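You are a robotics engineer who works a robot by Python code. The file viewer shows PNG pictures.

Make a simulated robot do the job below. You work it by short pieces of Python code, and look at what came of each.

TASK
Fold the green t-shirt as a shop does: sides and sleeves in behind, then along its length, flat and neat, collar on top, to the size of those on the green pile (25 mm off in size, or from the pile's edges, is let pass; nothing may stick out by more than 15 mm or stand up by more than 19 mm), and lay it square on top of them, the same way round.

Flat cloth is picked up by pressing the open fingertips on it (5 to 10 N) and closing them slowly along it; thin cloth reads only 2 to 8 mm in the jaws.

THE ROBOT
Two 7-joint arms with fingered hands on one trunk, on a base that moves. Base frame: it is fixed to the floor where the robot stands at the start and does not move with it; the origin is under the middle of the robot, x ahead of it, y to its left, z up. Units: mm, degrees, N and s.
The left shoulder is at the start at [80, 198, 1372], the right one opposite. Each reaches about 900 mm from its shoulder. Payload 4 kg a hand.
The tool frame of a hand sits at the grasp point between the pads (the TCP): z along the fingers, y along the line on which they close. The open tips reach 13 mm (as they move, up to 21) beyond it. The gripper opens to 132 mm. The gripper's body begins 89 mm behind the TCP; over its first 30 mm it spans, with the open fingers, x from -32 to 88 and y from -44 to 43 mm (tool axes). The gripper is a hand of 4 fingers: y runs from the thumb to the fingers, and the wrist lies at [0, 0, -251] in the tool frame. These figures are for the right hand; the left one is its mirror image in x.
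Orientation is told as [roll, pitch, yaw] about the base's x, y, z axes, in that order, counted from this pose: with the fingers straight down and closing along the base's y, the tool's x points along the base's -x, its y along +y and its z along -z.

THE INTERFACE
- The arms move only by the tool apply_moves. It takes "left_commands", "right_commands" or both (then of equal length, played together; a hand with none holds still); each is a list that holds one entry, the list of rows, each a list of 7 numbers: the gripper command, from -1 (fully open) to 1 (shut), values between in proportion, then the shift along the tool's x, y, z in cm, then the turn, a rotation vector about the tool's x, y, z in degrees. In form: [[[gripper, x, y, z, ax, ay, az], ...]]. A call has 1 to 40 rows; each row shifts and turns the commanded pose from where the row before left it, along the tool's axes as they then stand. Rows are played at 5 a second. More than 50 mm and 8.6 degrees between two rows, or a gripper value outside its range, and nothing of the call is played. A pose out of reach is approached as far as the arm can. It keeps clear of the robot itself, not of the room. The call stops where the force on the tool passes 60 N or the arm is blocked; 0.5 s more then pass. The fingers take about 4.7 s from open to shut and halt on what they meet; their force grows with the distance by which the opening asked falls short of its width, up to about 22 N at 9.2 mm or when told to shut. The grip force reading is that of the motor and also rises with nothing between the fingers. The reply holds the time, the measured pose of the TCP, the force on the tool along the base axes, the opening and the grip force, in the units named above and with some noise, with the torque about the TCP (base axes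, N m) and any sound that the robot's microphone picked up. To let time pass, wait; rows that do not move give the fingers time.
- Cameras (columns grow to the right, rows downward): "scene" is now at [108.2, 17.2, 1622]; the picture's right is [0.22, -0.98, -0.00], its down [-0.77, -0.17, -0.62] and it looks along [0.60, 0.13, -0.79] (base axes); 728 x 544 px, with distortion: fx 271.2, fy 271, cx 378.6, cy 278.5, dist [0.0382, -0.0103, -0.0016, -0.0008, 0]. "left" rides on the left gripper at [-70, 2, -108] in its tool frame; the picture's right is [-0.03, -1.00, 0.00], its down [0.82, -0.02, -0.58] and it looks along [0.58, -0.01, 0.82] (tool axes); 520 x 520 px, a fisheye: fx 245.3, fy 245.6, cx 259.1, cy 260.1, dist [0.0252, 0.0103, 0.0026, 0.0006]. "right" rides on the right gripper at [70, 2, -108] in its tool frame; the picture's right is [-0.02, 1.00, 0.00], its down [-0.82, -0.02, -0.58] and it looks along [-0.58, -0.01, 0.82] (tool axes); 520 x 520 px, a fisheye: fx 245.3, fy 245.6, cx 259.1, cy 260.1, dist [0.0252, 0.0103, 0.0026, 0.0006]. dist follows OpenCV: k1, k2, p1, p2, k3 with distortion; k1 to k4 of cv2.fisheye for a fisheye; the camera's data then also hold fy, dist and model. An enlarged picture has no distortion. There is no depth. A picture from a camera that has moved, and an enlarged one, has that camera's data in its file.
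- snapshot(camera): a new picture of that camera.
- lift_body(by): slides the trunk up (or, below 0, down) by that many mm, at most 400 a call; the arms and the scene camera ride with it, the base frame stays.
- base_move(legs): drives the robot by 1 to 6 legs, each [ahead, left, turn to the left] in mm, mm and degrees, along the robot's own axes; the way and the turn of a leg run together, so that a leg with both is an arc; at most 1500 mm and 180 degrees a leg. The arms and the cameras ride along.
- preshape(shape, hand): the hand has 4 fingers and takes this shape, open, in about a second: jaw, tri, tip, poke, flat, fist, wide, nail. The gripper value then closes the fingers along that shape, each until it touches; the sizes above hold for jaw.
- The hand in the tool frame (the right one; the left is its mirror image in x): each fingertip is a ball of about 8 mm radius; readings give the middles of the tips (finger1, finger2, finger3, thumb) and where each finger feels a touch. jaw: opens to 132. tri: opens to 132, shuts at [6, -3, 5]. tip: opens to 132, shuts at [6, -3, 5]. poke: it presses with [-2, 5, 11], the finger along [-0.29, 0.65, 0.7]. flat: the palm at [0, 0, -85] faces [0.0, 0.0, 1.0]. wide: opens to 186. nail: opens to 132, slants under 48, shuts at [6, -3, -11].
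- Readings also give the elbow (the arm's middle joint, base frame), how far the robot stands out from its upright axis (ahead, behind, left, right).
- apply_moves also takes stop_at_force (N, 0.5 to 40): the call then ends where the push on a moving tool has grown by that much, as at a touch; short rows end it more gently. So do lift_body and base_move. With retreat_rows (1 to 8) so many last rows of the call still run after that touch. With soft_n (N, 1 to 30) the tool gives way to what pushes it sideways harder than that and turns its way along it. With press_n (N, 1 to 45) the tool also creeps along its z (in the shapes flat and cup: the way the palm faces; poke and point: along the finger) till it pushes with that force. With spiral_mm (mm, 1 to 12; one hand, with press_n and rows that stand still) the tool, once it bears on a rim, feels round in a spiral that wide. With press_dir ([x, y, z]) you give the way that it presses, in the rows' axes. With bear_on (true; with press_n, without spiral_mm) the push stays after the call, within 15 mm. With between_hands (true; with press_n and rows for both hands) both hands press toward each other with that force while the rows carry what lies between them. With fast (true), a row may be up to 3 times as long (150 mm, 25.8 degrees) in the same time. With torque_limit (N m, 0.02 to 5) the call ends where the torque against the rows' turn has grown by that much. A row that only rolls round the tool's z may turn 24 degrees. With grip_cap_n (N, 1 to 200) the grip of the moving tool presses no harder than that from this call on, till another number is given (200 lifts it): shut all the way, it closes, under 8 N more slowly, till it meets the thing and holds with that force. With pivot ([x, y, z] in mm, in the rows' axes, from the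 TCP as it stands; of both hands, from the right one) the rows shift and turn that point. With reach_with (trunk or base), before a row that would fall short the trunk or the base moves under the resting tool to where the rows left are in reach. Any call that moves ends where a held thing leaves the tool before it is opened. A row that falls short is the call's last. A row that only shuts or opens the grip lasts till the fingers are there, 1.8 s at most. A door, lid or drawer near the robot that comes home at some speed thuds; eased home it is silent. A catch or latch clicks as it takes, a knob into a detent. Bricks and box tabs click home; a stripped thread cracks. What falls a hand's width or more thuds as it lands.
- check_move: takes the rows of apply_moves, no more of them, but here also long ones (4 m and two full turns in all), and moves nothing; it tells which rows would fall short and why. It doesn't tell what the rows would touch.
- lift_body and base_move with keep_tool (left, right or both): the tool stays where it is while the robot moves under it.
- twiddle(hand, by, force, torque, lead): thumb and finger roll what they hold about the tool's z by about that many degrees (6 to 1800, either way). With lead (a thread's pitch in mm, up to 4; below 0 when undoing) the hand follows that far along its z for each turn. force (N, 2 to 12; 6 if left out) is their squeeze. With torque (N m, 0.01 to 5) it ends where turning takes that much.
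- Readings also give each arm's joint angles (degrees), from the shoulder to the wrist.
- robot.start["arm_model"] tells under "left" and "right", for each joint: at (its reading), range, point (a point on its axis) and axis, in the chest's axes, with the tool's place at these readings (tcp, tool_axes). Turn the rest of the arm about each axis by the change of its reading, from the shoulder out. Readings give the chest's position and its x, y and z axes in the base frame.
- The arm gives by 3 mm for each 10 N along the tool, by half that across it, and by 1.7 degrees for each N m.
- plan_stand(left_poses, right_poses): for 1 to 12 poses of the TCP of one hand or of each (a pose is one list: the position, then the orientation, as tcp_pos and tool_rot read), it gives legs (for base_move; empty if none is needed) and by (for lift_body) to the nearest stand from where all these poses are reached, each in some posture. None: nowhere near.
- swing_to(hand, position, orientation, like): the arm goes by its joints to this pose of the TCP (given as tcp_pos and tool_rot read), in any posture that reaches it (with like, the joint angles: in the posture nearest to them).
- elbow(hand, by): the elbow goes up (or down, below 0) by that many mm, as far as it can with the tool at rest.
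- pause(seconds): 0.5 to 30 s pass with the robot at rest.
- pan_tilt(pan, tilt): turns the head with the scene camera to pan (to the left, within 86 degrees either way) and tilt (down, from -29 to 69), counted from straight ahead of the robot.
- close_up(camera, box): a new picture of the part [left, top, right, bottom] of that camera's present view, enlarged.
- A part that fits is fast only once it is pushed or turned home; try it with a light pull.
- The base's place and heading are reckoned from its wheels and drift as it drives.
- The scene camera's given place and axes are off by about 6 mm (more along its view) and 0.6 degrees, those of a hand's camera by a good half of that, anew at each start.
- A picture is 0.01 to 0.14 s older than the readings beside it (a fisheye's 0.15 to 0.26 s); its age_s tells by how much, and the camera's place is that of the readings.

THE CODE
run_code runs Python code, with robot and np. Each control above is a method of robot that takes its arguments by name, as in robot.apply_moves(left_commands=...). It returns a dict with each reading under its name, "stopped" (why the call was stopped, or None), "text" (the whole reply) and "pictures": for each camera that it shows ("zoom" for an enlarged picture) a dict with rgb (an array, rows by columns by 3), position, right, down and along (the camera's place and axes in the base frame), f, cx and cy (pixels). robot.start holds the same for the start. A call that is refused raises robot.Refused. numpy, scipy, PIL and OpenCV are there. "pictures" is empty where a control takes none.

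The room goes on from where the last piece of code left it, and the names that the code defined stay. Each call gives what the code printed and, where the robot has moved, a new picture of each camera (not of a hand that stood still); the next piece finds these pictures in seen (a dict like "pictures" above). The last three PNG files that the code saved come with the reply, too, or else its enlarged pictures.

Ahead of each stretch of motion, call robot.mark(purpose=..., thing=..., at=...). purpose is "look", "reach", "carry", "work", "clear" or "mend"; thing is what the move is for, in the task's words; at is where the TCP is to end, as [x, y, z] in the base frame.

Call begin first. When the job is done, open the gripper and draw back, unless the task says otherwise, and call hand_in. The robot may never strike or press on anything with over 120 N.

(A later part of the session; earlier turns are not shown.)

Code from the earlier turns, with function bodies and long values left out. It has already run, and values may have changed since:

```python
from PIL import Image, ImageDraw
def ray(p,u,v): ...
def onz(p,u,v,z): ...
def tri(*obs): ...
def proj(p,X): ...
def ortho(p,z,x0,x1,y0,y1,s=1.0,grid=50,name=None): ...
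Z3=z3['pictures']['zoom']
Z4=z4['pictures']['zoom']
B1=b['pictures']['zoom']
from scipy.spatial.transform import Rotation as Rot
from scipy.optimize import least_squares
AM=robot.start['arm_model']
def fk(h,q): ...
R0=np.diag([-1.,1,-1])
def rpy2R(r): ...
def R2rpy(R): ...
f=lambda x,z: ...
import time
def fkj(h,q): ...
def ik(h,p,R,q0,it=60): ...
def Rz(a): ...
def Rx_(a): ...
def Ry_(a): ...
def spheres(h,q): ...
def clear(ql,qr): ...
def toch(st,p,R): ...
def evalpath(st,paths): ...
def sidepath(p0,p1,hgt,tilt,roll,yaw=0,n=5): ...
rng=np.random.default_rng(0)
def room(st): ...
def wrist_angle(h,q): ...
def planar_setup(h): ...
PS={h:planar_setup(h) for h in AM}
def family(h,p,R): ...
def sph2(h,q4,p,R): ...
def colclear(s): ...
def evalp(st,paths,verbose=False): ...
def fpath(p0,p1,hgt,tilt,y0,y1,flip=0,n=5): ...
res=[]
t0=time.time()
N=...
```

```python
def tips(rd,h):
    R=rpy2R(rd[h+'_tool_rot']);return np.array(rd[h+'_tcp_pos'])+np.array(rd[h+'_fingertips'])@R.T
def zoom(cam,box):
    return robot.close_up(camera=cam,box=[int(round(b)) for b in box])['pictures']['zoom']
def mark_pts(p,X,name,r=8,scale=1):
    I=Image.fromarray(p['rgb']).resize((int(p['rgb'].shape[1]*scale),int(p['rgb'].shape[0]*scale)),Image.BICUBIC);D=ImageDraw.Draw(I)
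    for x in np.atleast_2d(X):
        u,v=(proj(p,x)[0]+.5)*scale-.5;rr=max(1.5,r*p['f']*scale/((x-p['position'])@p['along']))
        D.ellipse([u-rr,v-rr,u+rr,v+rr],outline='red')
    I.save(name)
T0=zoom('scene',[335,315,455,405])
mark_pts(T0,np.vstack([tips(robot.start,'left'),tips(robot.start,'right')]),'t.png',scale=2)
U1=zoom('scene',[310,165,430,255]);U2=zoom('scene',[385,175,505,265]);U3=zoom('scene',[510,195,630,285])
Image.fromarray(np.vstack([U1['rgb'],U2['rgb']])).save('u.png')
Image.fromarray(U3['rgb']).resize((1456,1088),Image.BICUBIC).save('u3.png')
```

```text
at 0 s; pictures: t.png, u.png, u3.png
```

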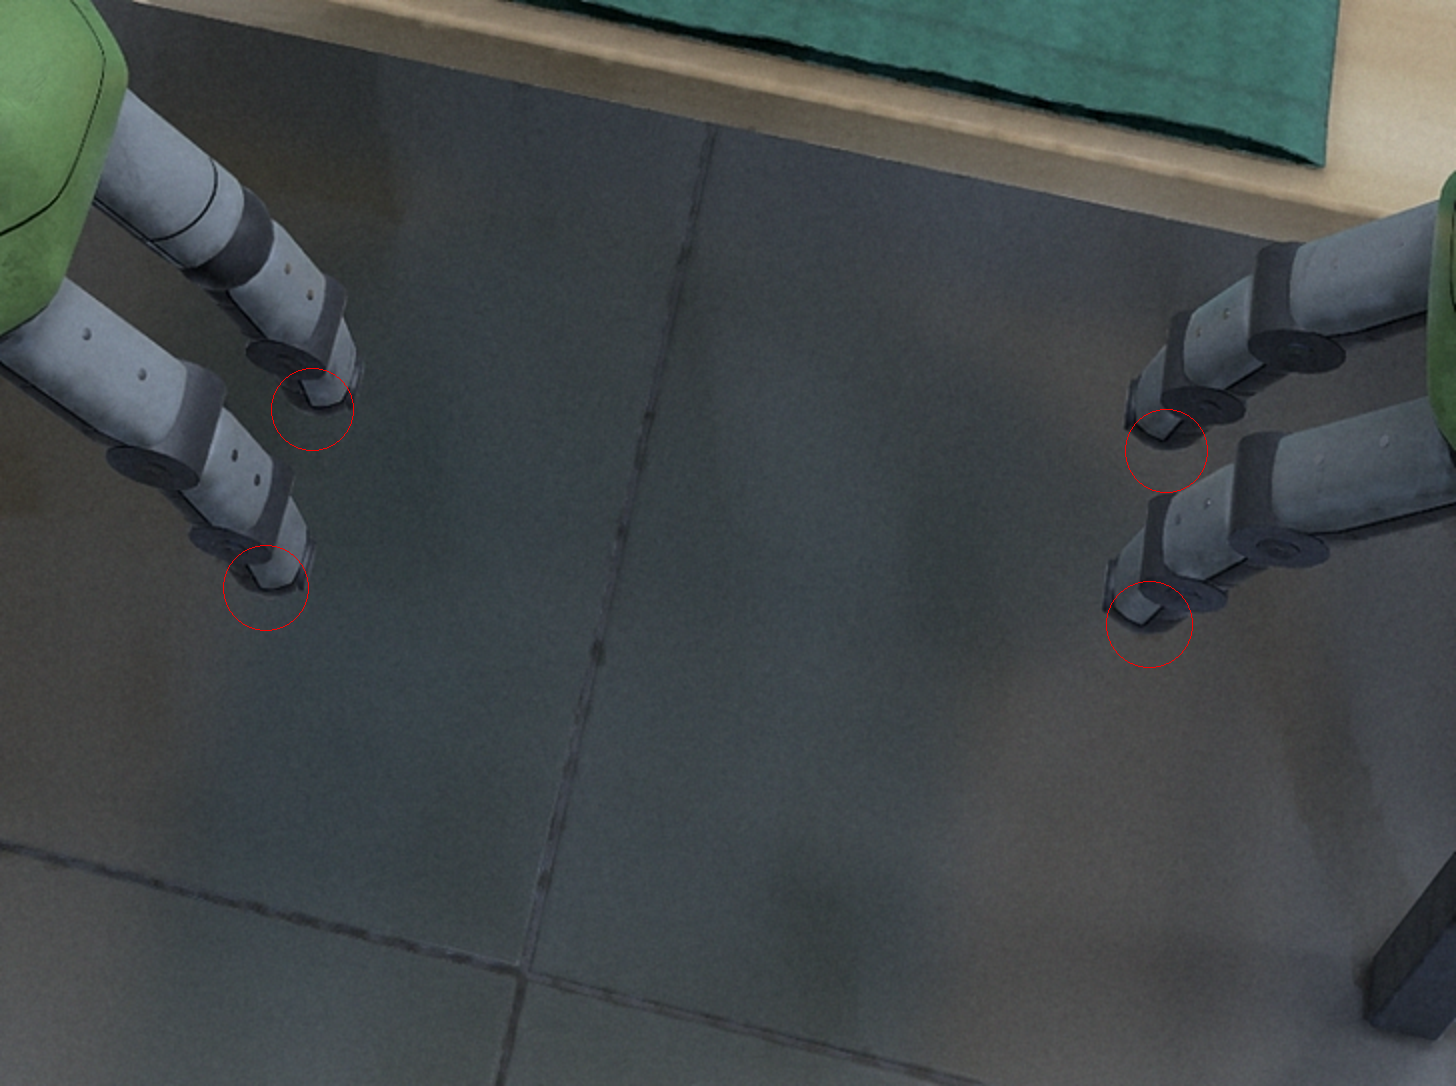

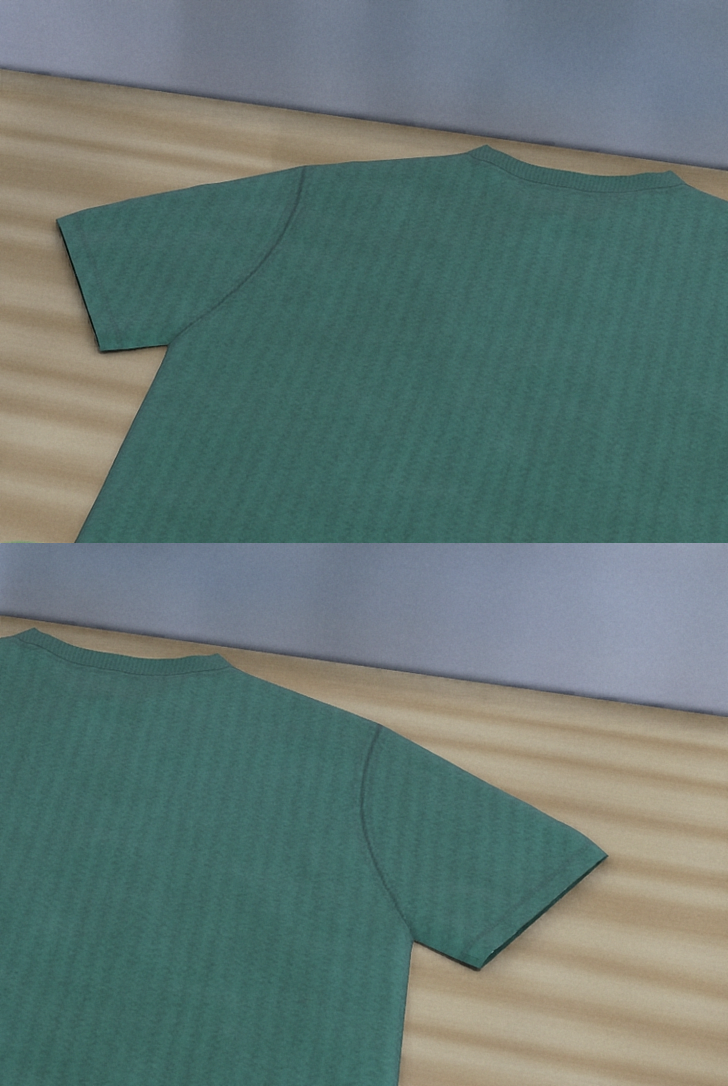

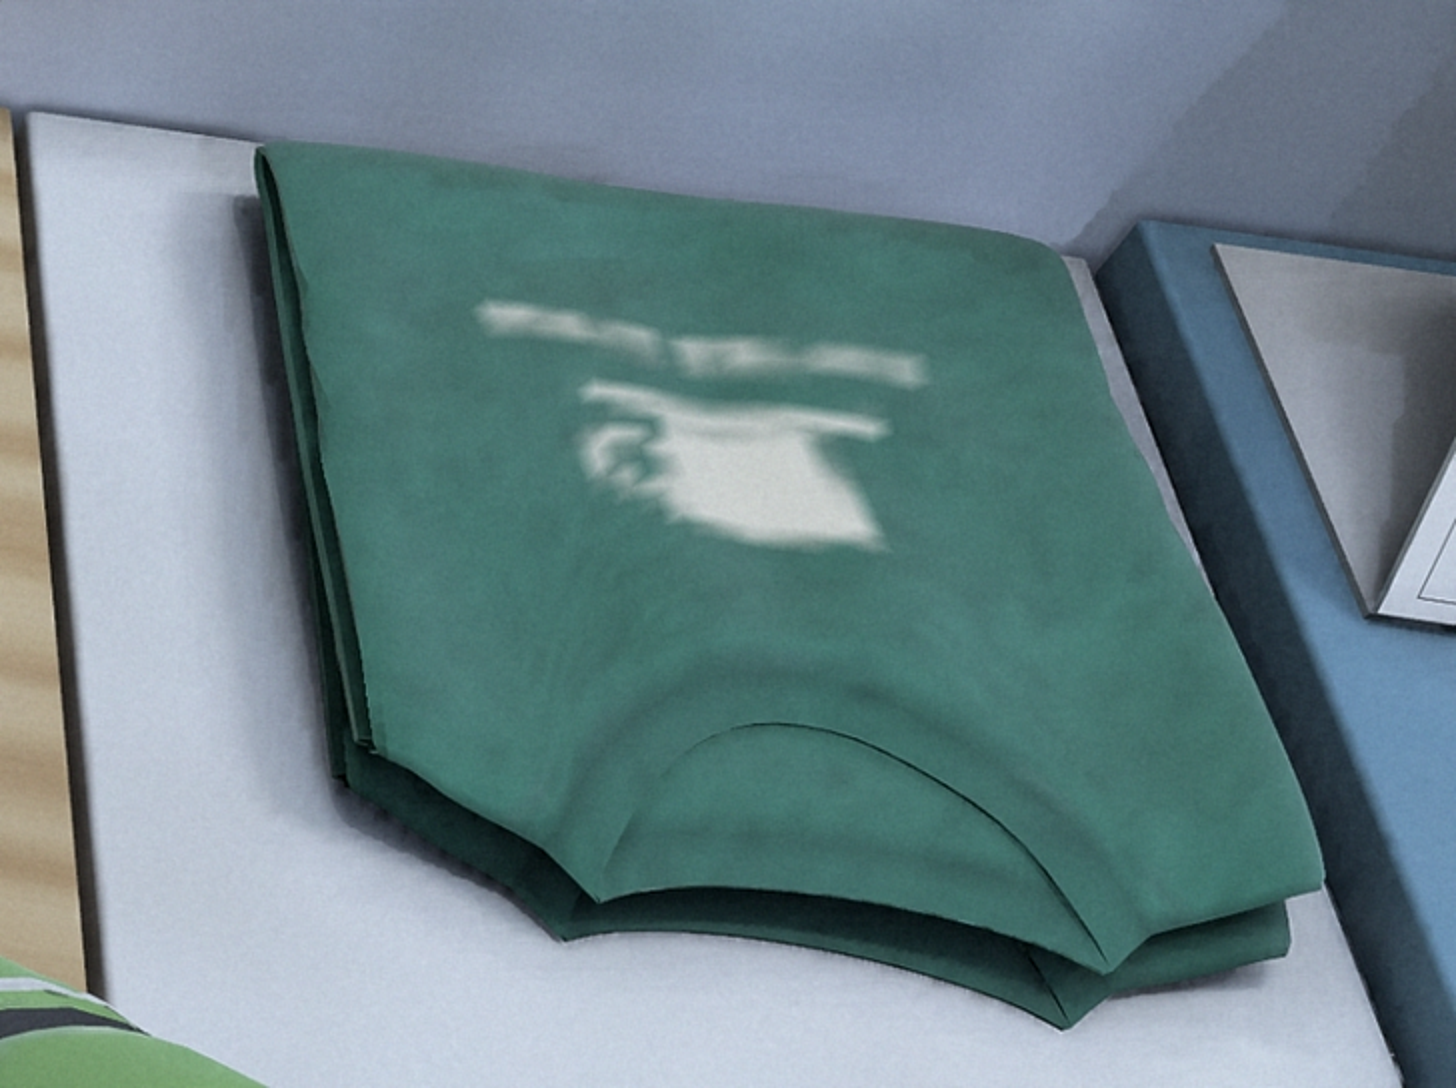

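```python
shirt0={'LtipU':(U1,56,220),'LtipD':(U1,100,351),'Lpit':(U1,168,346),'Lsh':(U1,305,166),'Lcol':(U1,487,145),'Rcol':(U1,672,171),'Rsh':(U2,381,725-543),'RtipU':(U2,608,856-543),'RtipD':(U2,477,969-543),'Rpit':(U2,413,940-543),'Rhem':(T0,662,82)}
for k,(p,u,v) in shirt0.items():print(k,np.round(onz(p,u,v,812)))
pile0={'FL':(131,72),'FR':(529,124),'NL':(187,375),'NR':(661,444),'CL':(300,450),'CR':(553,486)}
for z in (835,850,865):print(z,{k:np.round(onz(U3,*q,z)[:2]).tolist() for k,q in pile0.items()})
print('low',[np.round(onz(U3,*q,815)[:2]).tolist() for q in[(280,470),(532,515),(168,392),(644,477),(118,98)]])
print('table',[np.round(onz(U3,*q,810)[:2]).tolist() for q in[(5,55),(15,56),(543,130),(42,494),(52,500),(697,530)]])
def show(r):
    print('stopped',r['stopped'],'t',r['t'],'base',r.get('robot x, y, heading'),'chest',r.get('chest position'))
    for h in('left','right'):
        print(h,r[h+'_tcp_pos'],r[h+'_tool_rot'],'F',r[h+'_wrist_force'],'op',r[h+'_opening'],'gf',r[h+'_gripper_force'],'q',r[h+'_joint angles'])
def leg_to(x,y,hd,cur):
    th=np.radians(hd-cur[2]);d=Rz(-cur[2])[:2,:2]@np.array([x-cur[0],y-cur[1]])
    V=np.eye(2) if abs(th)<1e-6 else np.array([[np.sin(th),-(1-np.cos(th))],[1-np.cos(th),np.sin(th)]])/th
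    a=np.linalg.solve(V,d);return [float(a[0]),float(a[1]),float(hd-cur[2])]
for st in[(445,115,-38,0),(455,115,-38,0),(460,120,-40,0)]:
  for tn,tf in[(15,15),(10,20),(15,25)]:
    print(st,tn,tf,room(st),evalp(st,{'right':fpath([605,-85,820],[605,100,825],80,tn,0,0),'left':fpath([1085,-205,820],[1085,220,825],170,tf,-33,20)}))
```

```text
LtipU [1125.  537.  812.]
LtipD [982. 450. 812.]
Lpit [999. 403. 812.]
Lsh [1238.  361.  812.]
Lcol [1300.  220.  812.]
Rcol [1297.   65.  812.]
Rsh [1230.  -72.  812.]
RtipU [1110. -244.  812.]
RtipD [ 972. -154.  812.]
Rpit [ 991. -109.  812.]
Rhem [ 568. -103.  812.]
835 {'FL': [1264.0, -436.0], 'FR': [1263.0, -715.0], 'NL': [945.0, -435.0], 'NR': [947.0, -715.0], 'CL': [894.0, -495.0], 'CR': [897.0, -640.0]}
850 {'FL': [1242.0, -427.0], 'FR': [1241.0, -701.0], 'NL': [929.0, -426.0], 'NR': [931.0, -701.0], 'CL': [879.0, -485.0], 'CR': [882.0, -628.0]}
865 {'FL': [1220.0, -418.0], 'FR': [1219.0, -687.0], 'NL': [913.0, -418.0], 'NR': [915.0, -687.0], 'CL': [864.0, -475.0], 'CR': [867.0, -615.0]}
low [[894.0, -493.0], [889.0, -638.0], [948.0, -432.0], [937.0, -715.0], [1257.0, -434.0]]
table [[1301.0, -355.0], [1302.0, -363.0], [1294.0, -747.0], [846.0, -347.0], [842.0, -353.0], [903.0, -739.0]]
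(445, 115, -38, 0) 15 15 (np.float64(68.05491556072093), np.float64(102.69667441651632)) (np.float64(78.95764334272928), 5)
(445, 115, -38, 0) 10 20 (np.float64(68.05491556072093), np.float64(102.69667441651632)) (np.float64(53.06394608834458), 6)
(445, 115, -38, 0) 15 25 (np.float64(68.05491556072093), np.float64(102.69667441651632)) (np.float64(58.15579044819583), 8)
(455, 115, -38, 0) 15 15 (np.float64(58.05491556072093), np.float64(97.90431414823652)) (np.float64(72.70083755014998), 6)
(455, 115, -38, 0) 10 20 (np.float64(58.05491556072093), np.float64(97.90431414823652)) (np.float64(53.941659822258714), 7)
(455, 115, -38, 0) 15 25 (np.float64(58.05491556072093), np.float64(97.90431414823652)) (np.float64(56.40992640752539), 8)
(460, 120, -40, 0) 15 15 (np.float64(48.24031962889302), np.float64(102.46617878207661)) (np.float64(71.33555613088646), 6)
(460, 120, -40, 0) 10 20 (np.float64(48.24031962889302), np.float64(102.46617878207661)) (np.float64(54.79270512855058), 7)
(460, 120, -40, 0) 15 25 (np.float64(48.24031962889302), np.float64(102.46617878207661)) (np.float64(48.08768509106673), 8)
at 0 s; pictures: none, as the robot has not moved
```

```python
lg=leg_to(450,115,-38,[-1.8,2.3,0.2]);print(lg)
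robot.mark(purpose='reach',thing='green t-shirt, right side',at=[835,55,1019])
r=robot.base_move(legs=[lg]);show(r);print(r['text'][:300])
r=robot.pan_tilt(pan=30,tilt=66);show(r)
```

```text
[398.2714782086076, 257.7164883830395, -38.2]
stopped None t 3.4 base [469.1, 110.5, -38.1] chest [466.5, 110.9, 1372.2]
left [849.2, 50.9, 1018.8] [0.0, 0.1, -38.2] F [0.2, 0.1, -0.6] op 131.7 gf 0.1 q [-1.8, -61.3, 92.2, 85.8, 110.4, 158.9, -157.9]
right [679.7, -211.8, 1018.6] [-0.1, 0.1, -38.0] F [0.5, -0.2, 2.0] op 131.7 gf 0.0 q [-14.8, -48.8, 90.1, 76.8, 105.8, 163.8, 30.4]
t: 3.4
left_tcp_pos: [849.2, 50.9, 1018.8]
left_tool_rot: [0.0, 0.1, -38.2]
left_wrist_force: [0.2, 0.1, -0.6]
left_torque: [-0.07, 0.14, -0.03]
left_opening: 131.7
left_gripper_force: 0.1
left_shape: jaw
left_fingertips: [[-18.1, 73.4, 4.8], [17.7, 74.3, 4.8], [18.2, -74.3, 4.6], [-18.1, -73.7, 5.0
stopped None t 4.6 base [469.1, 110.5, -38.1] chest [465.1, 111.1, 1372.2]
left [848.0, 51.1, 1019.2] [0.0, 0.1, -38.2] F [1.4, 0.6, -1.3] op 131.7 gf 0.0 q [-1.8, -61.3, 92.2, 85.8, 110.4, 158.9, -157.8]
right [678.5, -211.5, 1018.8] [0.0, 0.1, -38.0] F [-0.4, 0.9, 2.2] op 131.7 gf 0.0 q [-14.8, -48.9, 90.1, 76.8, 105.8, 163.8, 30.4]
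at 5 s; pictures: scene, right, left
```

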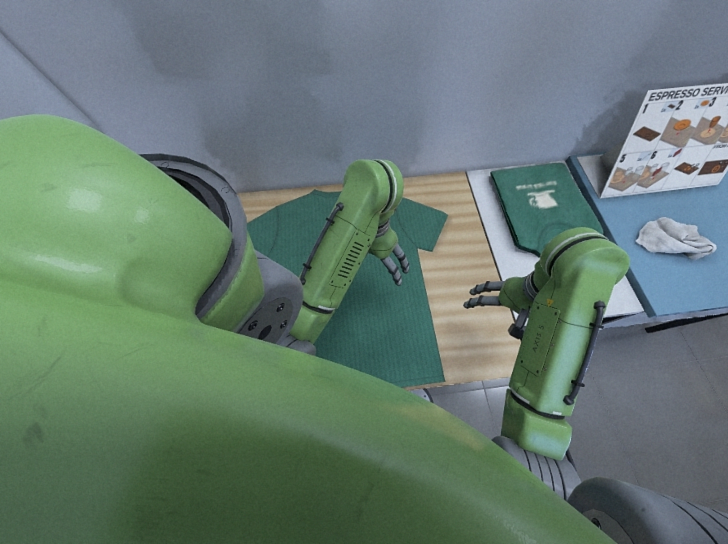

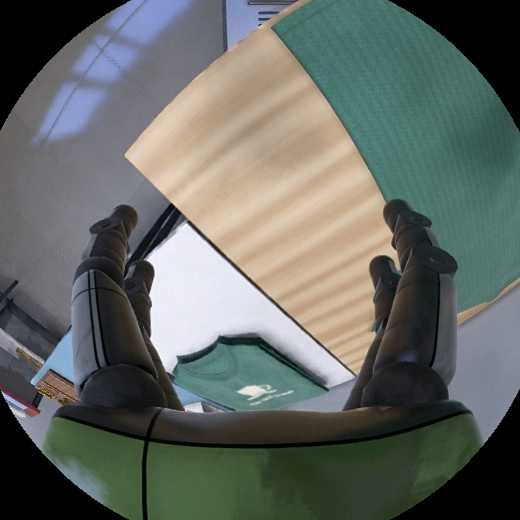

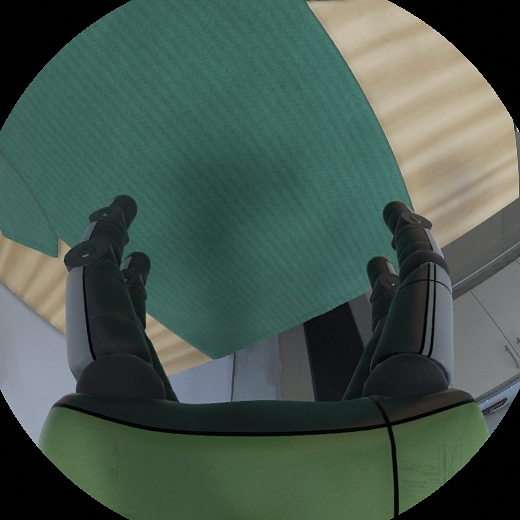

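```python
S1=dict(seen)
V1=zoom('scene',[370,170,510,275]);V2=zoom('scene',[390,320,510,410]);V3=zoom('scene',[475,150,625,262])
W1=zoom('right',[215,0,335,120]);W2=zoom('right',[160,300,340,440]);W3=zoom('right',[90,110,230,250])
W4=zoom('left',[0,190,120,310]);W5=zoom('left',[160,300,280,420])
def pad(a,h,w):
    o=np.zeros((h,w,3),np.uint8);o[:a.shape[0],:a.shape[1]]=a;return o
def sheet(ps,name,cols=2):
    h=max(p['rgb'].shape[0] for p in ps);w=max(p['rgb'].shape[1] for p in ps)
    ims=[pad(p['rgb'],h,w) for p in ps]
    while len(ims)%cols:ims.append(np.zeros((h,w,3),np.uint8))
    Image.fromarray(np.vstack([np.hstack(ims[i:i+cols]) for i in range(0,len(ims),cols)])).save(name);print(name,'tile',w,h)
sheet([V1,V2,V3],'a.png');sheet([W1,W2,W3,W4,W5],'b.png',3)
```

```text
a.png tile 728 543
b.png tile 520 520
at 5 s; pictures: a.png, b.png
```

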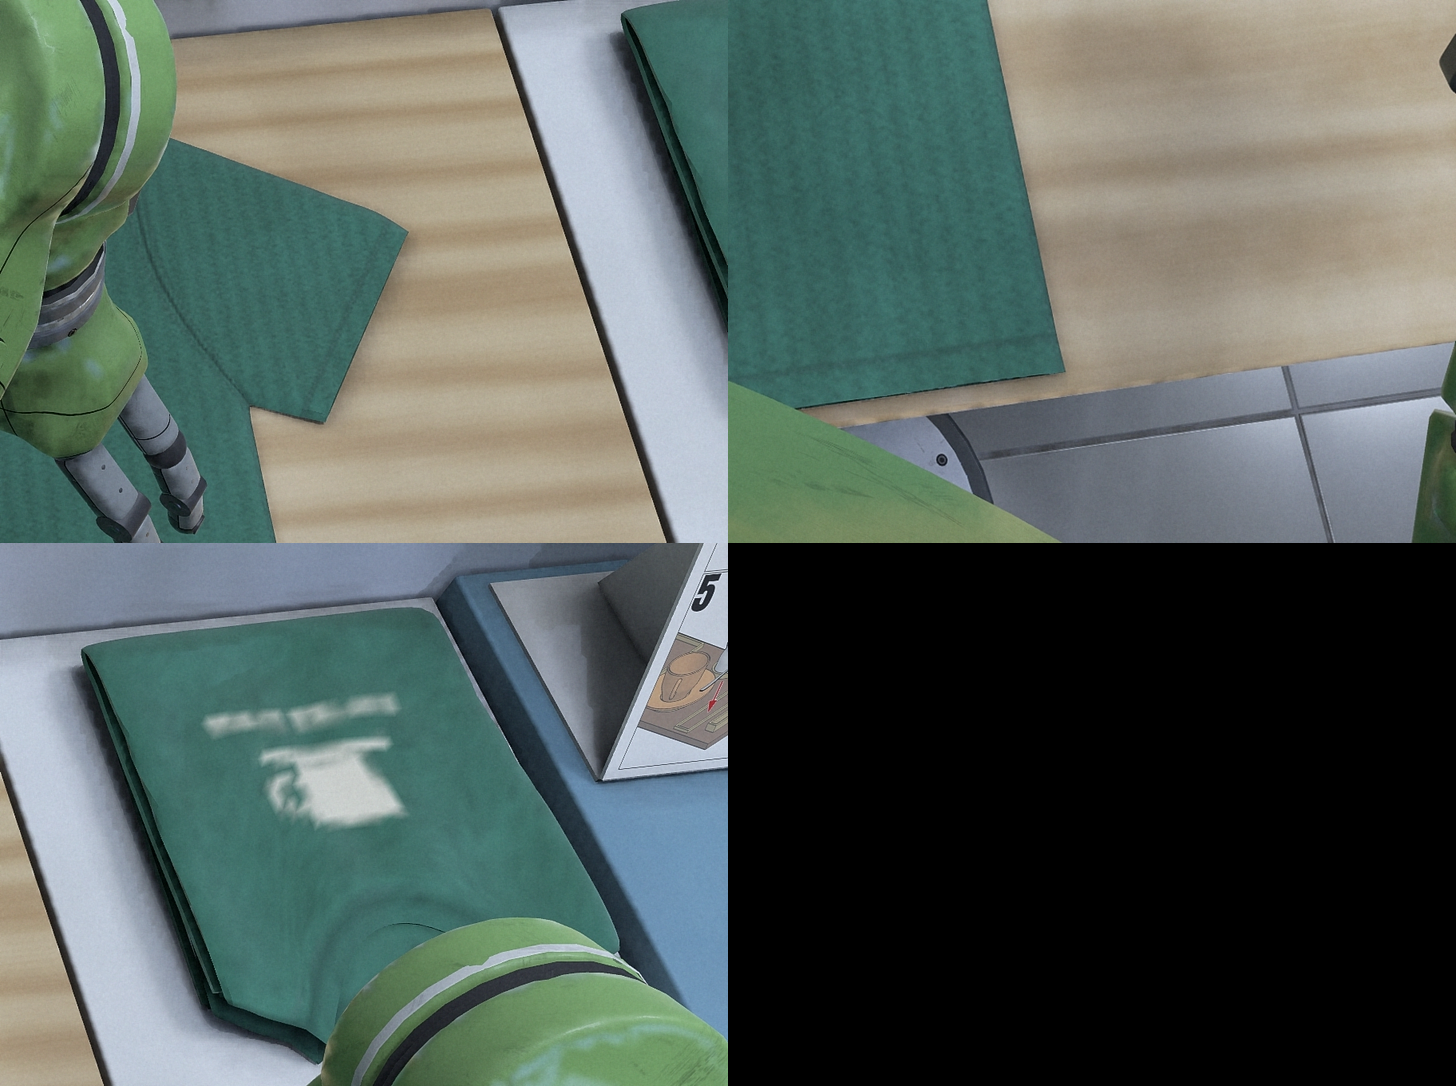

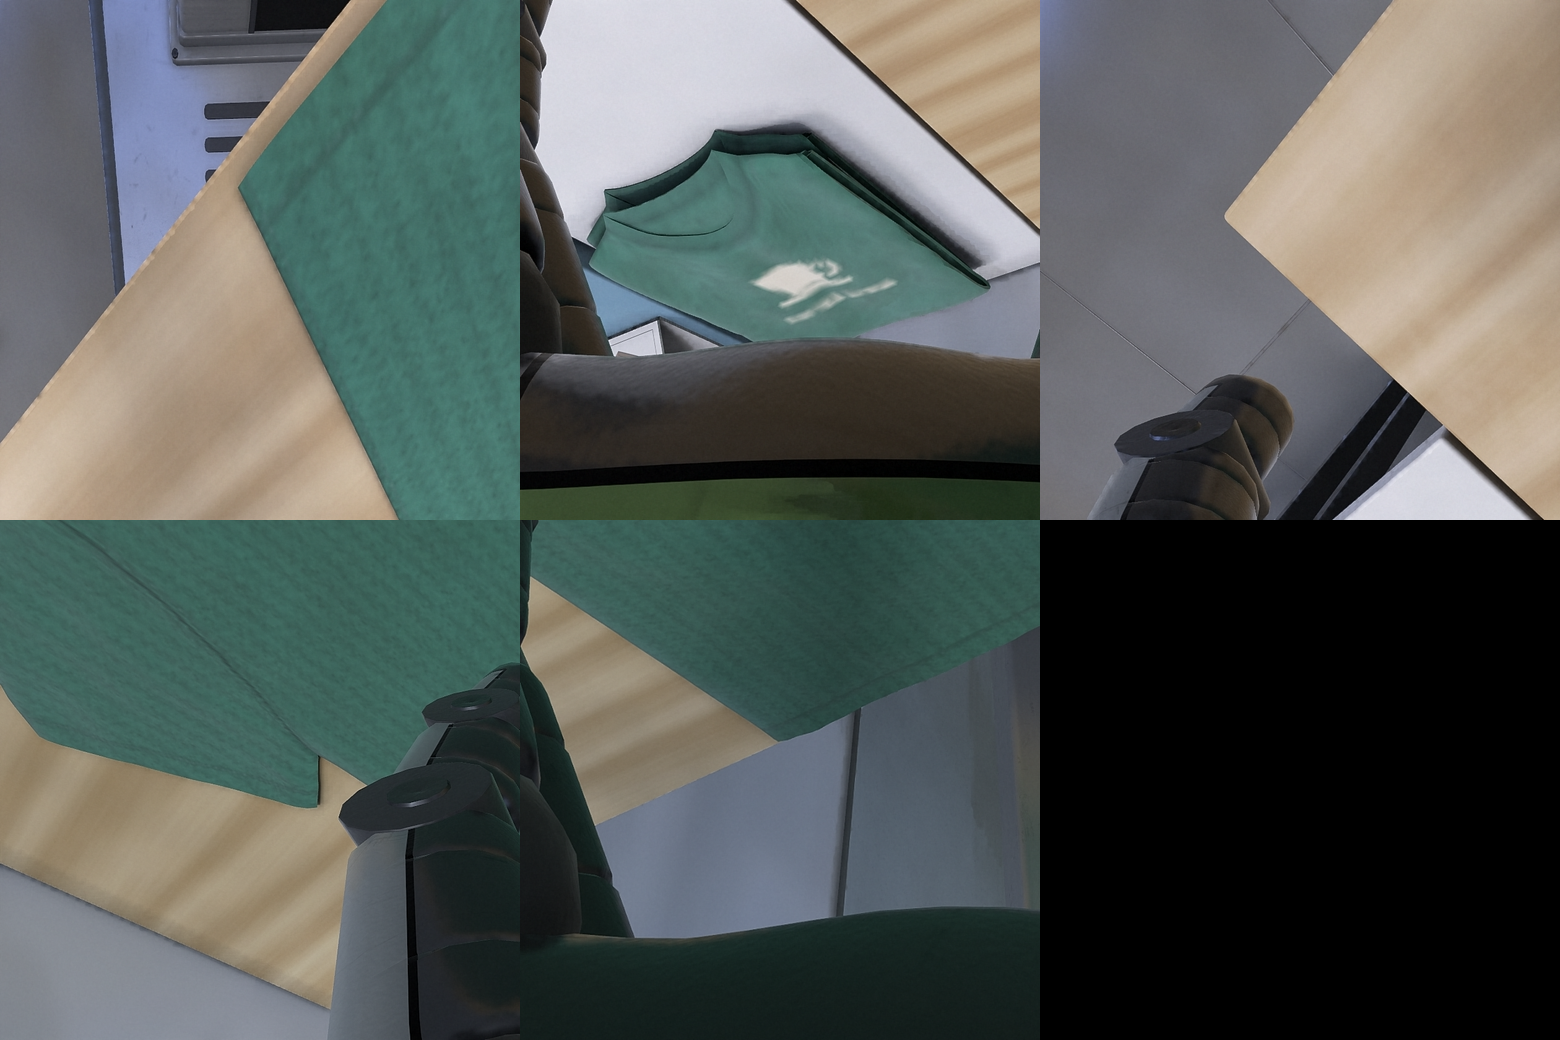

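```python
OBS=[] # (name, cam, stand, pic, u, v)
def add(cam,st,p,d):
    for k,(u,v) in d.items():OBS.append((k,cam,st,p,u,v))
add('scene',0,U1,{'LtipU':(56,220),'LtipD':(100,351),'Lpit':(168,346),'Lsh':(305,166),'Lcol':(487,145),'Rcol':(672,171)})
add('scene',0,U2,{'Rsh':(381,182),'RtipU':(608,313),'RtipD':(477,426),'Rpit':(413,397)})
add('scene',0,T0,{'Rhem':(662,82)})
add('scene',0,U3,{'pFL':(130,74),'pNL':(187,375),'pNR':(661,444),'pCL':(300,450),'pCR':(553,486),'pCL2':(280,470),'pCR2':(532,515),'tFR':(5,55),'twFL':(15,56),'twFR':(543,130),'pTxtL':(238,156),'pTxtR':(463,187)})
add('scene',0,B1,{'tNL':(31,55)})
add('right',0,Z3,{'Rhem':(181,72),'Rpit':(172,376),'RtipD':(128,368),'RtipU':(58,427)})
add('right',0,Z4,{'Lhem':(339,224)})
add('scene',1,V1,{'RtipU':(408,232),'RtipD':(323,423),'Rpit':(250,406),'tFR':(490,9),'twFL':(499,7)})
add('scene',1,V2,{'Rhem':(336,373)})
add('scene',1,V3,{'pFL':(83,107),'pNL':(230,462),'twFR':(431,55),'pTxtL':(205,181),'pTxtR':(398,159)})
add('right',1,W1,{'Rhem':(239,187)})
add('right',1,W2,{'pCL':(191,150),'pCL2':(195,130),'pCR':(87,212),'pCR2':(86,190),'pNL':(281,155),'pFL':(469,287),'pNR':(69,262),'pTxtL':(375,281),'pTxtR':(267,322)})
add('right',1,W3,{'tNR':(184,217)})
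add('left',1,W4,{'LtipU':(41,218),'LtipD':(317,287),'Lpit':(319,236)})
add('left',1,W5,{'Lhem':(259,221)})
KNOWN=[]
tl=tips(robot.start,'left');tr=tips(robot.start,'right')
def adj(p,e,od=None):
    q={k:v for k,v in p.items()};M=np.array([p['right'],p['down'],p['along']]).T
    pos=np.array(p['position'])+M@e[3:6];M=M@Rot.from_rotvec(np.radians(e[:3])).as_matrix()
    if od is not None:
        c=np.array([od[3],od[4],0]);pos=Rz(od[2])@(pos-c)+c+np.array([od[0],od[1],0]);M=Rz(od[2])@M
    q['position']=pos;q['right'],q['down'],q['along']=M.T;return q
STAND={0:(0,0),1:(469,110)}
def bundle(ZT=None,verbose=True):
    names=sorted({o[0] for o in OBS});ns=len(STAND);ci={'scene':0,'left':1,'right':2}
    X0=[]
    for n in names:
        o=[o for o in OBS if o[0]==n][0];X0.append(onz(o[3],o[4],o[5],850 if n[0]=='p' else 812))
    x0=np.r_[np.zeros(18),np.zeros(3*(ns-1)),810,np.ravel(X0)]
    def un(x):
        od={0:None}
        for s in range(1,ns):od[s]=np.r_[x[18+3*(s-1):18+3*s],STAND[s]]
        k=18+3*(ns-1);return x[:18].reshape(3,6),od,x[k],dict(zip(names,x[k+1:].reshape(-1,3)))
    def f(x):
        E,od,zt,X=un(x);r=[]
        for n,cam,st,p,u,v in OBS:
            q=adj(p,E[ci[cam]],od[st]);r+=list((proj(q,X[n])[0]-[u,v])/(p['f']*0.0015))
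        for Xk,cam,p,u,v in KNOWN:
            q=adj(p,E[ci[cam]]);r+=list((proj(q,Xk)[0]-[u,v])/(p['f']*0.003))
        r+=list(E[0]/[.4,.4,.4,3.5,3.5,6])+list(E[1]/[.25,.25,.25,2,2,3])+list(E[2]/[.25,.25,.25,2,2,3])
        for s in range(1,ns):r+=list(od[s][:3]/[15,15,1.2])
        for n in names:
            if n[0]=='t':r.append((X[n][2]-zt)/(1 if n[1]!='w' else 2))
            elif n[0] in 'LR':r.append((X[n][2]-zt-3)/1.5)
        if ZT is not None:r.append((zt-ZT)/0.7)
        return np.array(r)
    s=least_squares(f,x0,loss='soft_l1');E,od,zt,X=un(s.x)
    if verbose:
        print('E',np.round(E,2),'od',{k:None if v is None else np.round(v,2).tolist() for k,v in od.items()},'zt',zt,'cost',s.cost)
        for n in names:print(n,np.round(X[n]))
        r=s.fun[:2*len(OBS)].reshape(-1,2);print([(o[0],o[1],o[2],np.round(e,1).tolist()) for o,e in zip(OBS,r) if np.hypot(*e)>1.8])
    return dict(zip(ci,E)),od,zt,X
CE,OD,ZT,XW=bundle()
```

```text
E [[-0.45 -0.09 -0.33 -0.48  0.1  -2.69]
 [-0.13  0.03  0.09 -0.24  0.71  0.6 ]
 [-0.08 -0.03  0.02 -1.02  1.72  1.87]] od {0: None, 1: [-8.97, -2.73, 0.31, 469.0, 110.0]} zt 820.7947575339224 cost 6.955713842439518
Lcol [1263.  219.  824.]
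Lhem [555. 393. 824.]
Lpit [972. 396. 823.]
Lsh [1202.  356.  824.]
LtipD [954. 442. 823.]
LtipU [1089.  528.  825.]
Rcol [1262.   67.  824.]
Rhem [ 553. -102.  823.]
Rpit [ 966. -105.  824.]
Rsh [1199.  -67.  824.]
RtipD [ 948. -150.  824.]
RtipU [1084. -237.  825.]
pCL [ 880. -488.  842.]
pCL2 [ 878. -484.  825.]
pCR [ 891. -637.  837.]
pCR2 [ 880. -632.  822.]
pFL [1230. -422.  847.]
pNL [ 914. -419.  858.]
pNR [ 922. -695.  854.]
pTxtL [1144. -484.  853.]
pTxtR [1144. -629.  855.]
tFR [1272. -344.  821.]
tNL [540. 707. 821.]
tNR [ 543. -339.  821.]
twFL [1273. -351.  821.]
twFR [1270. -729.  821.]
[]
at 5 s; pictures: none, as the robot has not moved
```

```python
from scipy.spatial.transform import Slerp
CUR=1
def w2o(X,s=None):
    od=OD[CUR if s is None else s];X=np.array(X,float)
    if od is None:return X
    c=np.array([od[3],od[4],0]);return Rz(-od[2])@(X-c-np.array([od[0],od[1],0]))+c
def o2w(X,s=None):
    od=OD[CUR if s is None else s];X=np.array(X,float)
    if od is None:return X
    c=np.array([od[3],od[4],0]);return Rz(od[2])@(X-c)+c+np.array([od[0],od[1],0])
def pose(rd,h):return np.array(rd[h+'_tcp_pos'],float),rpy2R(rd[h+'_tool_rot'])
def G(op):return float(np.clip(1-op/66.,-1,1))
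def rows_from(p,R,seq):
    out=[]
    for p2,R2,g in seq:
        out.append([float(g)]+list(map(float,R.T@(p2-p)/10))+list(map(float,np.degrees(Rot.from_matrix(R.T@R2).as_rotvec()))));p,R=p2,R2
    return out
def ease(n):
    t=np.arange(1,n+1)/n;return 0.35*t+0.65*(3*t**2-2*t**3)
def seg(p,R,p2,R2,g,n,via=None,g0=None,smooth=True):
    sl=Slerp([0,1],Rot.from_matrix([R,R2]));o=[]
    for t in (ease(n) if smooth else np.arange(1,n+1)/n):
        t=min(t,1)
        x=p+(p2-p)*t if via is None else (1-t)**2*p+2*t*(1-t)*np.array(via)+t*t*p2
        o.append((x,sl(t).as_matrix(),g if g0 is None else g0+(g-g0)*t))
    return o
def ORI(yaw,tilt,roll=0):return Rz(yaw)@Ry_(-tilt)@Rx_(roll)@R0
LAST=r
def cmds(seqs):
    return {h+'_commands':[rows_from(*pose(LAST,h),s)] for h,s in seqs.items()}
def go(seqs,**kw):
    global LAST
    LAST=robot.apply_moves(**cmds(seqs),**kw);show(LAST);return LAST
def chk(seqs):
    t=robot.check_move(**cmds(seqs))['text'];print(t);return t
zt=821
hem=w2o(XW['Rhem']);tipU=w2o(XW['RtipU']);tipD=w2o(XW['RtipD']);print(hem,tipU,tipD)
cd=(tipU-tipD);cd[2]=0;cd/=np.linalg.norm(cd);inw=np.array([-cd[1],cd[0],0]);yawF=np.degrees(np.arctan2(cd[1],cd[0]));print(yawF,inw)
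TL=15
Rn=ORI(0,TL);Rf=ORI(yawF,TL)
pn=hem+np.array([36,28,0]);pf=tipU-cd*18+inw*28;pn[2]=pf[2]=zt+22
print(pn,pf)
yf=w2o([800,7.5,0])[1]
def foldseq(p0,p1,hgt,Ra,Rb,n,g=1):
    sl=Slerp([0,1],Rot.from_matrix([Ra,Rb]));o=[]
    for t in np.arange(1,n+1)/n:
        s=(1-np.cos(np.pi*t))/2*0.5+t*0.5
        k=0.55*np.sin(np.pi*s)+0.45*(1-abs(2*s-1)) 
        o.append((p0+(p1-p0)*s+np.array([0,0,hgt*k]),sl(min(s,1)).as_matrix(),g))
    return o
up=np.array([0,0,45.])
mir=lambda p:np.array([p[0],2*yf-p[1],p[2]+5])
sq={'right':seg(*pose(LAST,'right'),pn+up,Rn,G(36),12)+seg(pn+up,Rn,pn,Rn,G(36),2)+foldseq(pn,mir(pn),65,Rn,Rn,20),
    'left':seg(*pose(LAST,'left'),pf+up,Rf,G(36),12)+seg(pf+up,Rf,pf,Rf,G(36),2)+foldseq(pf,mir(pf),170,Rf,ORI(20,TL),20)}
chk(sq)
st=(465.1,111.1,-38.1,0)
print(evalp(st,{h:[(a,b) for a,b,g in sq[h][1::4]] for h in sq},True))
```

```text
[560.95166449 -99.38301124 823.32381032] [1090.82479081 -237.30971422  824.66373598] [ 955.72058479 -149.80998531  823.5069384 ]
-32.92895964726465 [0.54359876 0.83934521 0.        ]
[596.95166449 -71.38301124 843.        ] [1090.9373422  -204.02327055  843.        ]
every row is in reach
left fingertips at the last pose, as now bent (base frame): [[1083.0, 297.0, 848.0], [1050.0, 285.0, 839.0], [1101.0, 146.0, 839.0], [1134.0, 158.0, 849.0]]
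right fingertips at the last pose, as now bent (base frame): [[580.0, 163.0, 839.0], [615.0, 163.0, 848.0], [615.0, 15.0, 848.0], [580.0, 15.0, 839.0]]
0 right 3 [-17. -57.  92.  80. 113.] [-17. -51.  84.  85. 116.] 36
0 left 3 [ -3. -54.  93.  76. 113.] [ -3. -48.  84.  82. 116.] 7
  arm-arm 197
1 right 12 [-26. -66.  73. 101. 101.] [-26. -33.  29. 129. 117.] 51
1 left 18 [ -5. -24.  86.  40.  95.] [ -5.  27. -21. 118. 117.] 90
  arm-arm 177
2 right 12 [-42. -66.  50. 115.  86.] [-42. -33.  -1. 145.  97.] 81
2 left 11 [-7. 15. 48. 30. 80.] [ -7.  45. -25.  83.  91.] 158
  arm-arm 171
3 right 14 [-48. -66.  47. 107.  73.] [-48. -27. -22. 146.  82.] 89
3 left 7 [-7. 33. 23. 25. 67.] [ -7.  51. -22.  58.  72.] 185
  arm-arm 199
4 right 13 [-58. -66.  48. 111.  79.] [-58. -30. -13. 145.  89.] 94
4 left 11 [-3. 12. 49. 34. 81.] [ -3.  42. -22.  86.  92.] 153
  arm-arm 177
5 right 13 [-71. -66.  53. 112.  86.] [-71. -30.  -4. 145.  98.] 95
5 left 16 [ 5. -6. 73. 41. 94.] [  5.  39. -25. 111. 110.] 132
  arm-arm 150
6 right 16 [-82. -66.  61. 103.  88.] [-82. -21. -11. 146. 103.] 89
6 left 18 [ 16. -21.  84.  44.  94.] [ 16.  30. -20. 119. 115.] 100
  arm-arm 117
7 right 19 [-89. -66.  71.  88.  83.] [-89. -12. -22. 143. 100.] 78
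7 left 18 [ 27. -30.  89.  35.  80.] [ 27.  21. -21. 117. 103.] 74
  arm-arm 93
8 right 20 [-93. -66.  79.  73.  78.] [-93.  -9. -22. 137.  97.] 63
8 left 16 [ 35. -27.  80.  32.  72.] [ 35.  18. -21. 109.  92.] 74
  arm-arm 86
(np.float64(6.696688014199907), 3)
at 5 s; pictures: scene
```

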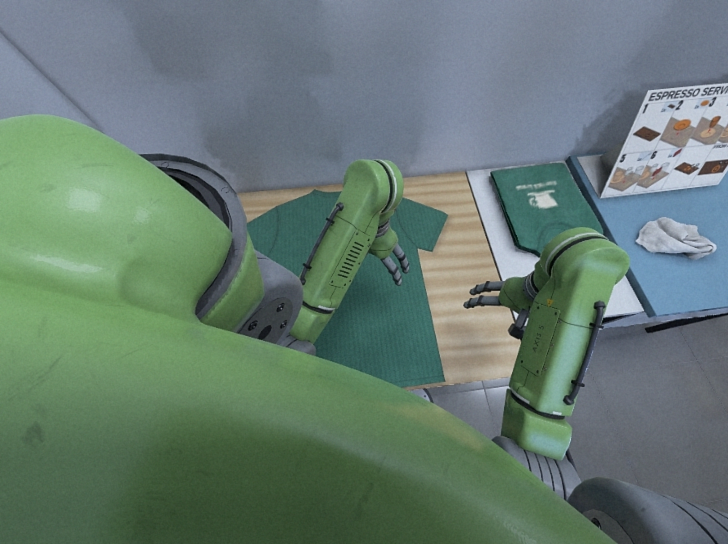

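```python
for TL in (0,5,10):
    Rn=ORI(0,TL);Rf=ORI(yawF,TL)
    sq={'right':seg(*pose(LAST,'right'),pn+up,Rn,G(36),12)+seg(pn+up,Rn,pn,Rn,G(36),2)+foldseq(pn,mir(pn),65,Rn,ORI(0,15),20),
    'left':seg(*pose(LAST,'left'),pf+up,Rf,G(36),12,via=None)+seg(pf+up,Rf,pf,Rf,G(36),2)+foldseq(pf,mir(pf),170,Rf,ORI(20,25),20)}
    print(TL);chk(sq)
```

```text
0
left hand would fall short: row 12, 13, 14 (row 12: the arm is stretched; short by 5.0 mm and 0.0 degrees; another posture of the arm reaches the last pose; with reach_with the robot looks for a place from which the rows are in reach)
left fingertips at the last pose, as now bent (base frame): [[1082.0, 297.0, 851.0], [1052.0, 286.0, 836.0], [1102.0, 147.0, 836.0], [1133.0, 158.0, 851.0]]
right fingertips at the last pose, as now bent (base frame): [[580.0, 163.0, 838.0], [615.0, 163.0, 847.0], [615.0, 15.0, 848.0], [580.0, 15.0, 838.0]]
5
left hand would fall short: row 14 (row 14: the arm is stretched; short by 6.0 mm and 0.0 degrees; another posture of the arm reaches the last pose; with reach_with the robot looks for a place from which the rows are in reach)
left fingertips at the last pose, as now bent (base frame): [[1082.0, 297.0, 851.0], [1052.0, 286.0, 836.0], [1102.0, 147.0, 836.0], [1133.0, 158.0, 851.0]]
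right fingertips at the last pose, as now bent (base frame): [[580.0, 162.0, 838.0], [615.0, 163.0, 848.0], [615.0, 15.0, 848.0], [580.0, 14.0, 839.0]]
10
every row is in reach
left fingertips at the last pose, as now bent (base frame): [[1082.0, 297.0, 852.0], [1052.0, 286.0, 836.0], [1102.0, 147.0, 837.0], [1133.0, 158.0, 852.0]]
right fingertips at the last pose, as now bent (base frame): [[580.0, 163.0, 839.0], [615.0, 163.0, 848.0], [615.0, 15.0, 848.0], [580.0, 15.0, 839.0]]
at 5 s; pictures: scene
```

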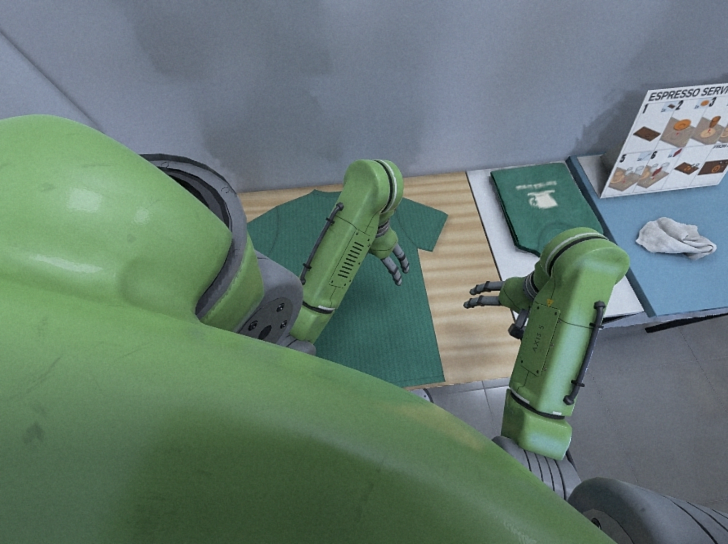

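```python
Rn=ORI(0,0);Rf=ORI(yawF,12)
up=np.array([0,0,32.])
robot.mark(purpose='reach',thing='green t-shirt: right hem corner and right sleeve',at=(pf+up).tolist())
sq={'right':seg(*pose(LAST,'right'),pn+up,Rn,G(36),16),'left':seg(*pose(LAST,'left'),pf+up,Rf,G(36),16)}
r=go(sq)
for h in('left','right'):print(r[h+'_fingertips'],np.round(tips(r,h)))
```

```text
stopped None t 8.9 base [469.1, 110.5, -38.1] chest [466.0, 109.9, 1369.1]
left [1090.3, -204.2, 875.4] [0.2, -11.9, -33.2] F [1.9, -0.8, 0.0] op 35.9 gf 0.0 q [-6.6, 33.9, 22.3, 32.4, 150.1, 91.7, -105.3]
right [597.1, -71.9, 874.9] [-0.1, 0.1, -0.1] F [0.6, -1.1, 1.7] op 36.6 gf 0.1 q [-45.0, -52.0, 46.4, 108.2, 133.6, 128.8, 50.6]
[[-18.1, 26.3, 5.3], [18.1, 26.2, 5.0], [17.6, -26.3, 4.9], [-17.9, -25.9, 5.2]] [[1120. -192.  874.]
 [1091. -173.  867.]
 [1062. -217.  867.]
 [1092. -236.  874.]]
[[17.9, 26.2, 4.8], [-18.4, 26.8, 4.5], [-17.7, -25.9, 5.1], [17.8, -26.3, 5.9]] [[579. -46. 870.]
 [616. -45. 870.]
 [615. -98. 870.]
 [579. -98. 869.]]
at 9 s; pictures: scene, right, left
```

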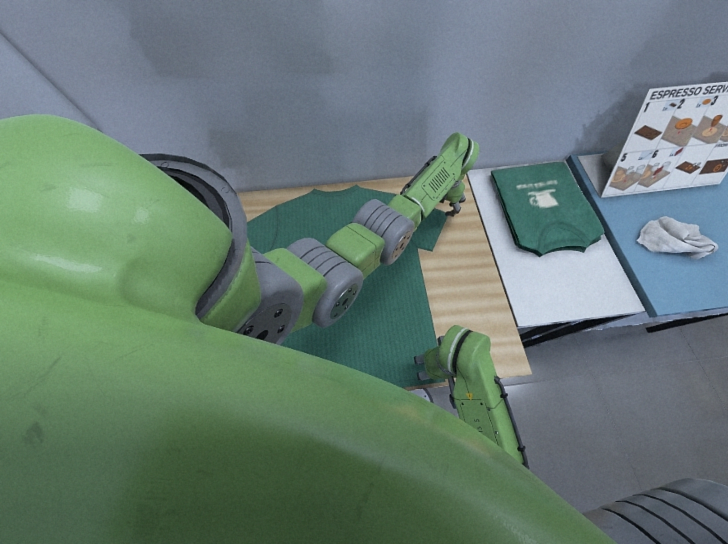

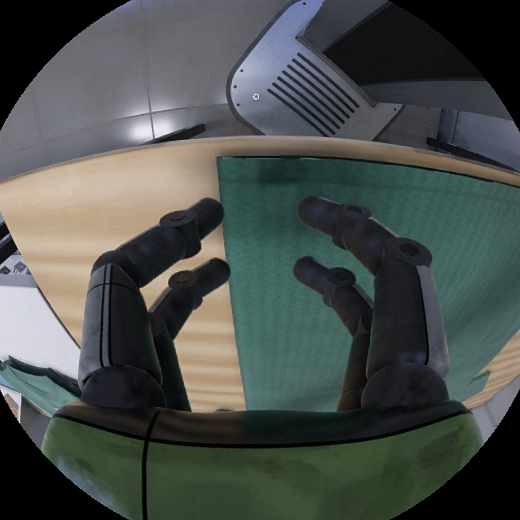

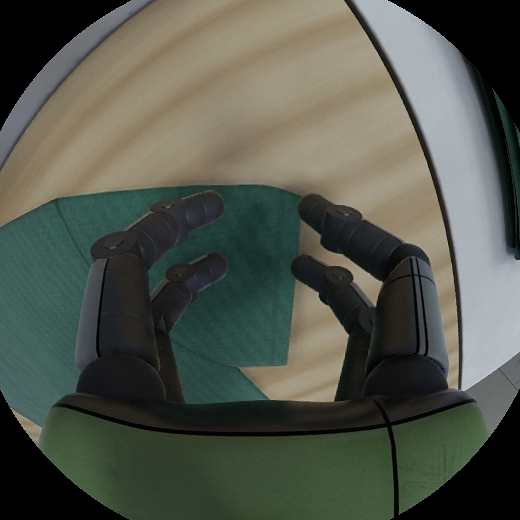

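```python
S2=dict(seen)
def cal(p,cam):return adj(p,CE[cam])
a=zoom('right',[180,120,350,290]);b=zoom('left',[180,160,350,330]);c=zoom('scene',[480,150,620,262])
for h,p,n in(('right',a,'a.png'),('left',b,'b.png')):
    T=tips(LAST,h);T2=T.copy();T2[:,2]=zt+3
    mark_pts(cal(p,h),np.vstack([T,T2]),n,scale=1.5)
Image.fromarray(c['rgb']).resize((1456,1088),Image.BICUBIC).save('c.png')
P2={'right':a,'left':b,'scene':c}
print(onz(cal(S2['right'],'right'),217,157,824),onz(cal(S2['left'],'left'),287,365,824))
```

```text
[560.7049499  -98.67165127 824.        ] [ 952.79750075 -151.80078092  824.        ]
at 9 s; pictures: a.png, b.png, c.png
```

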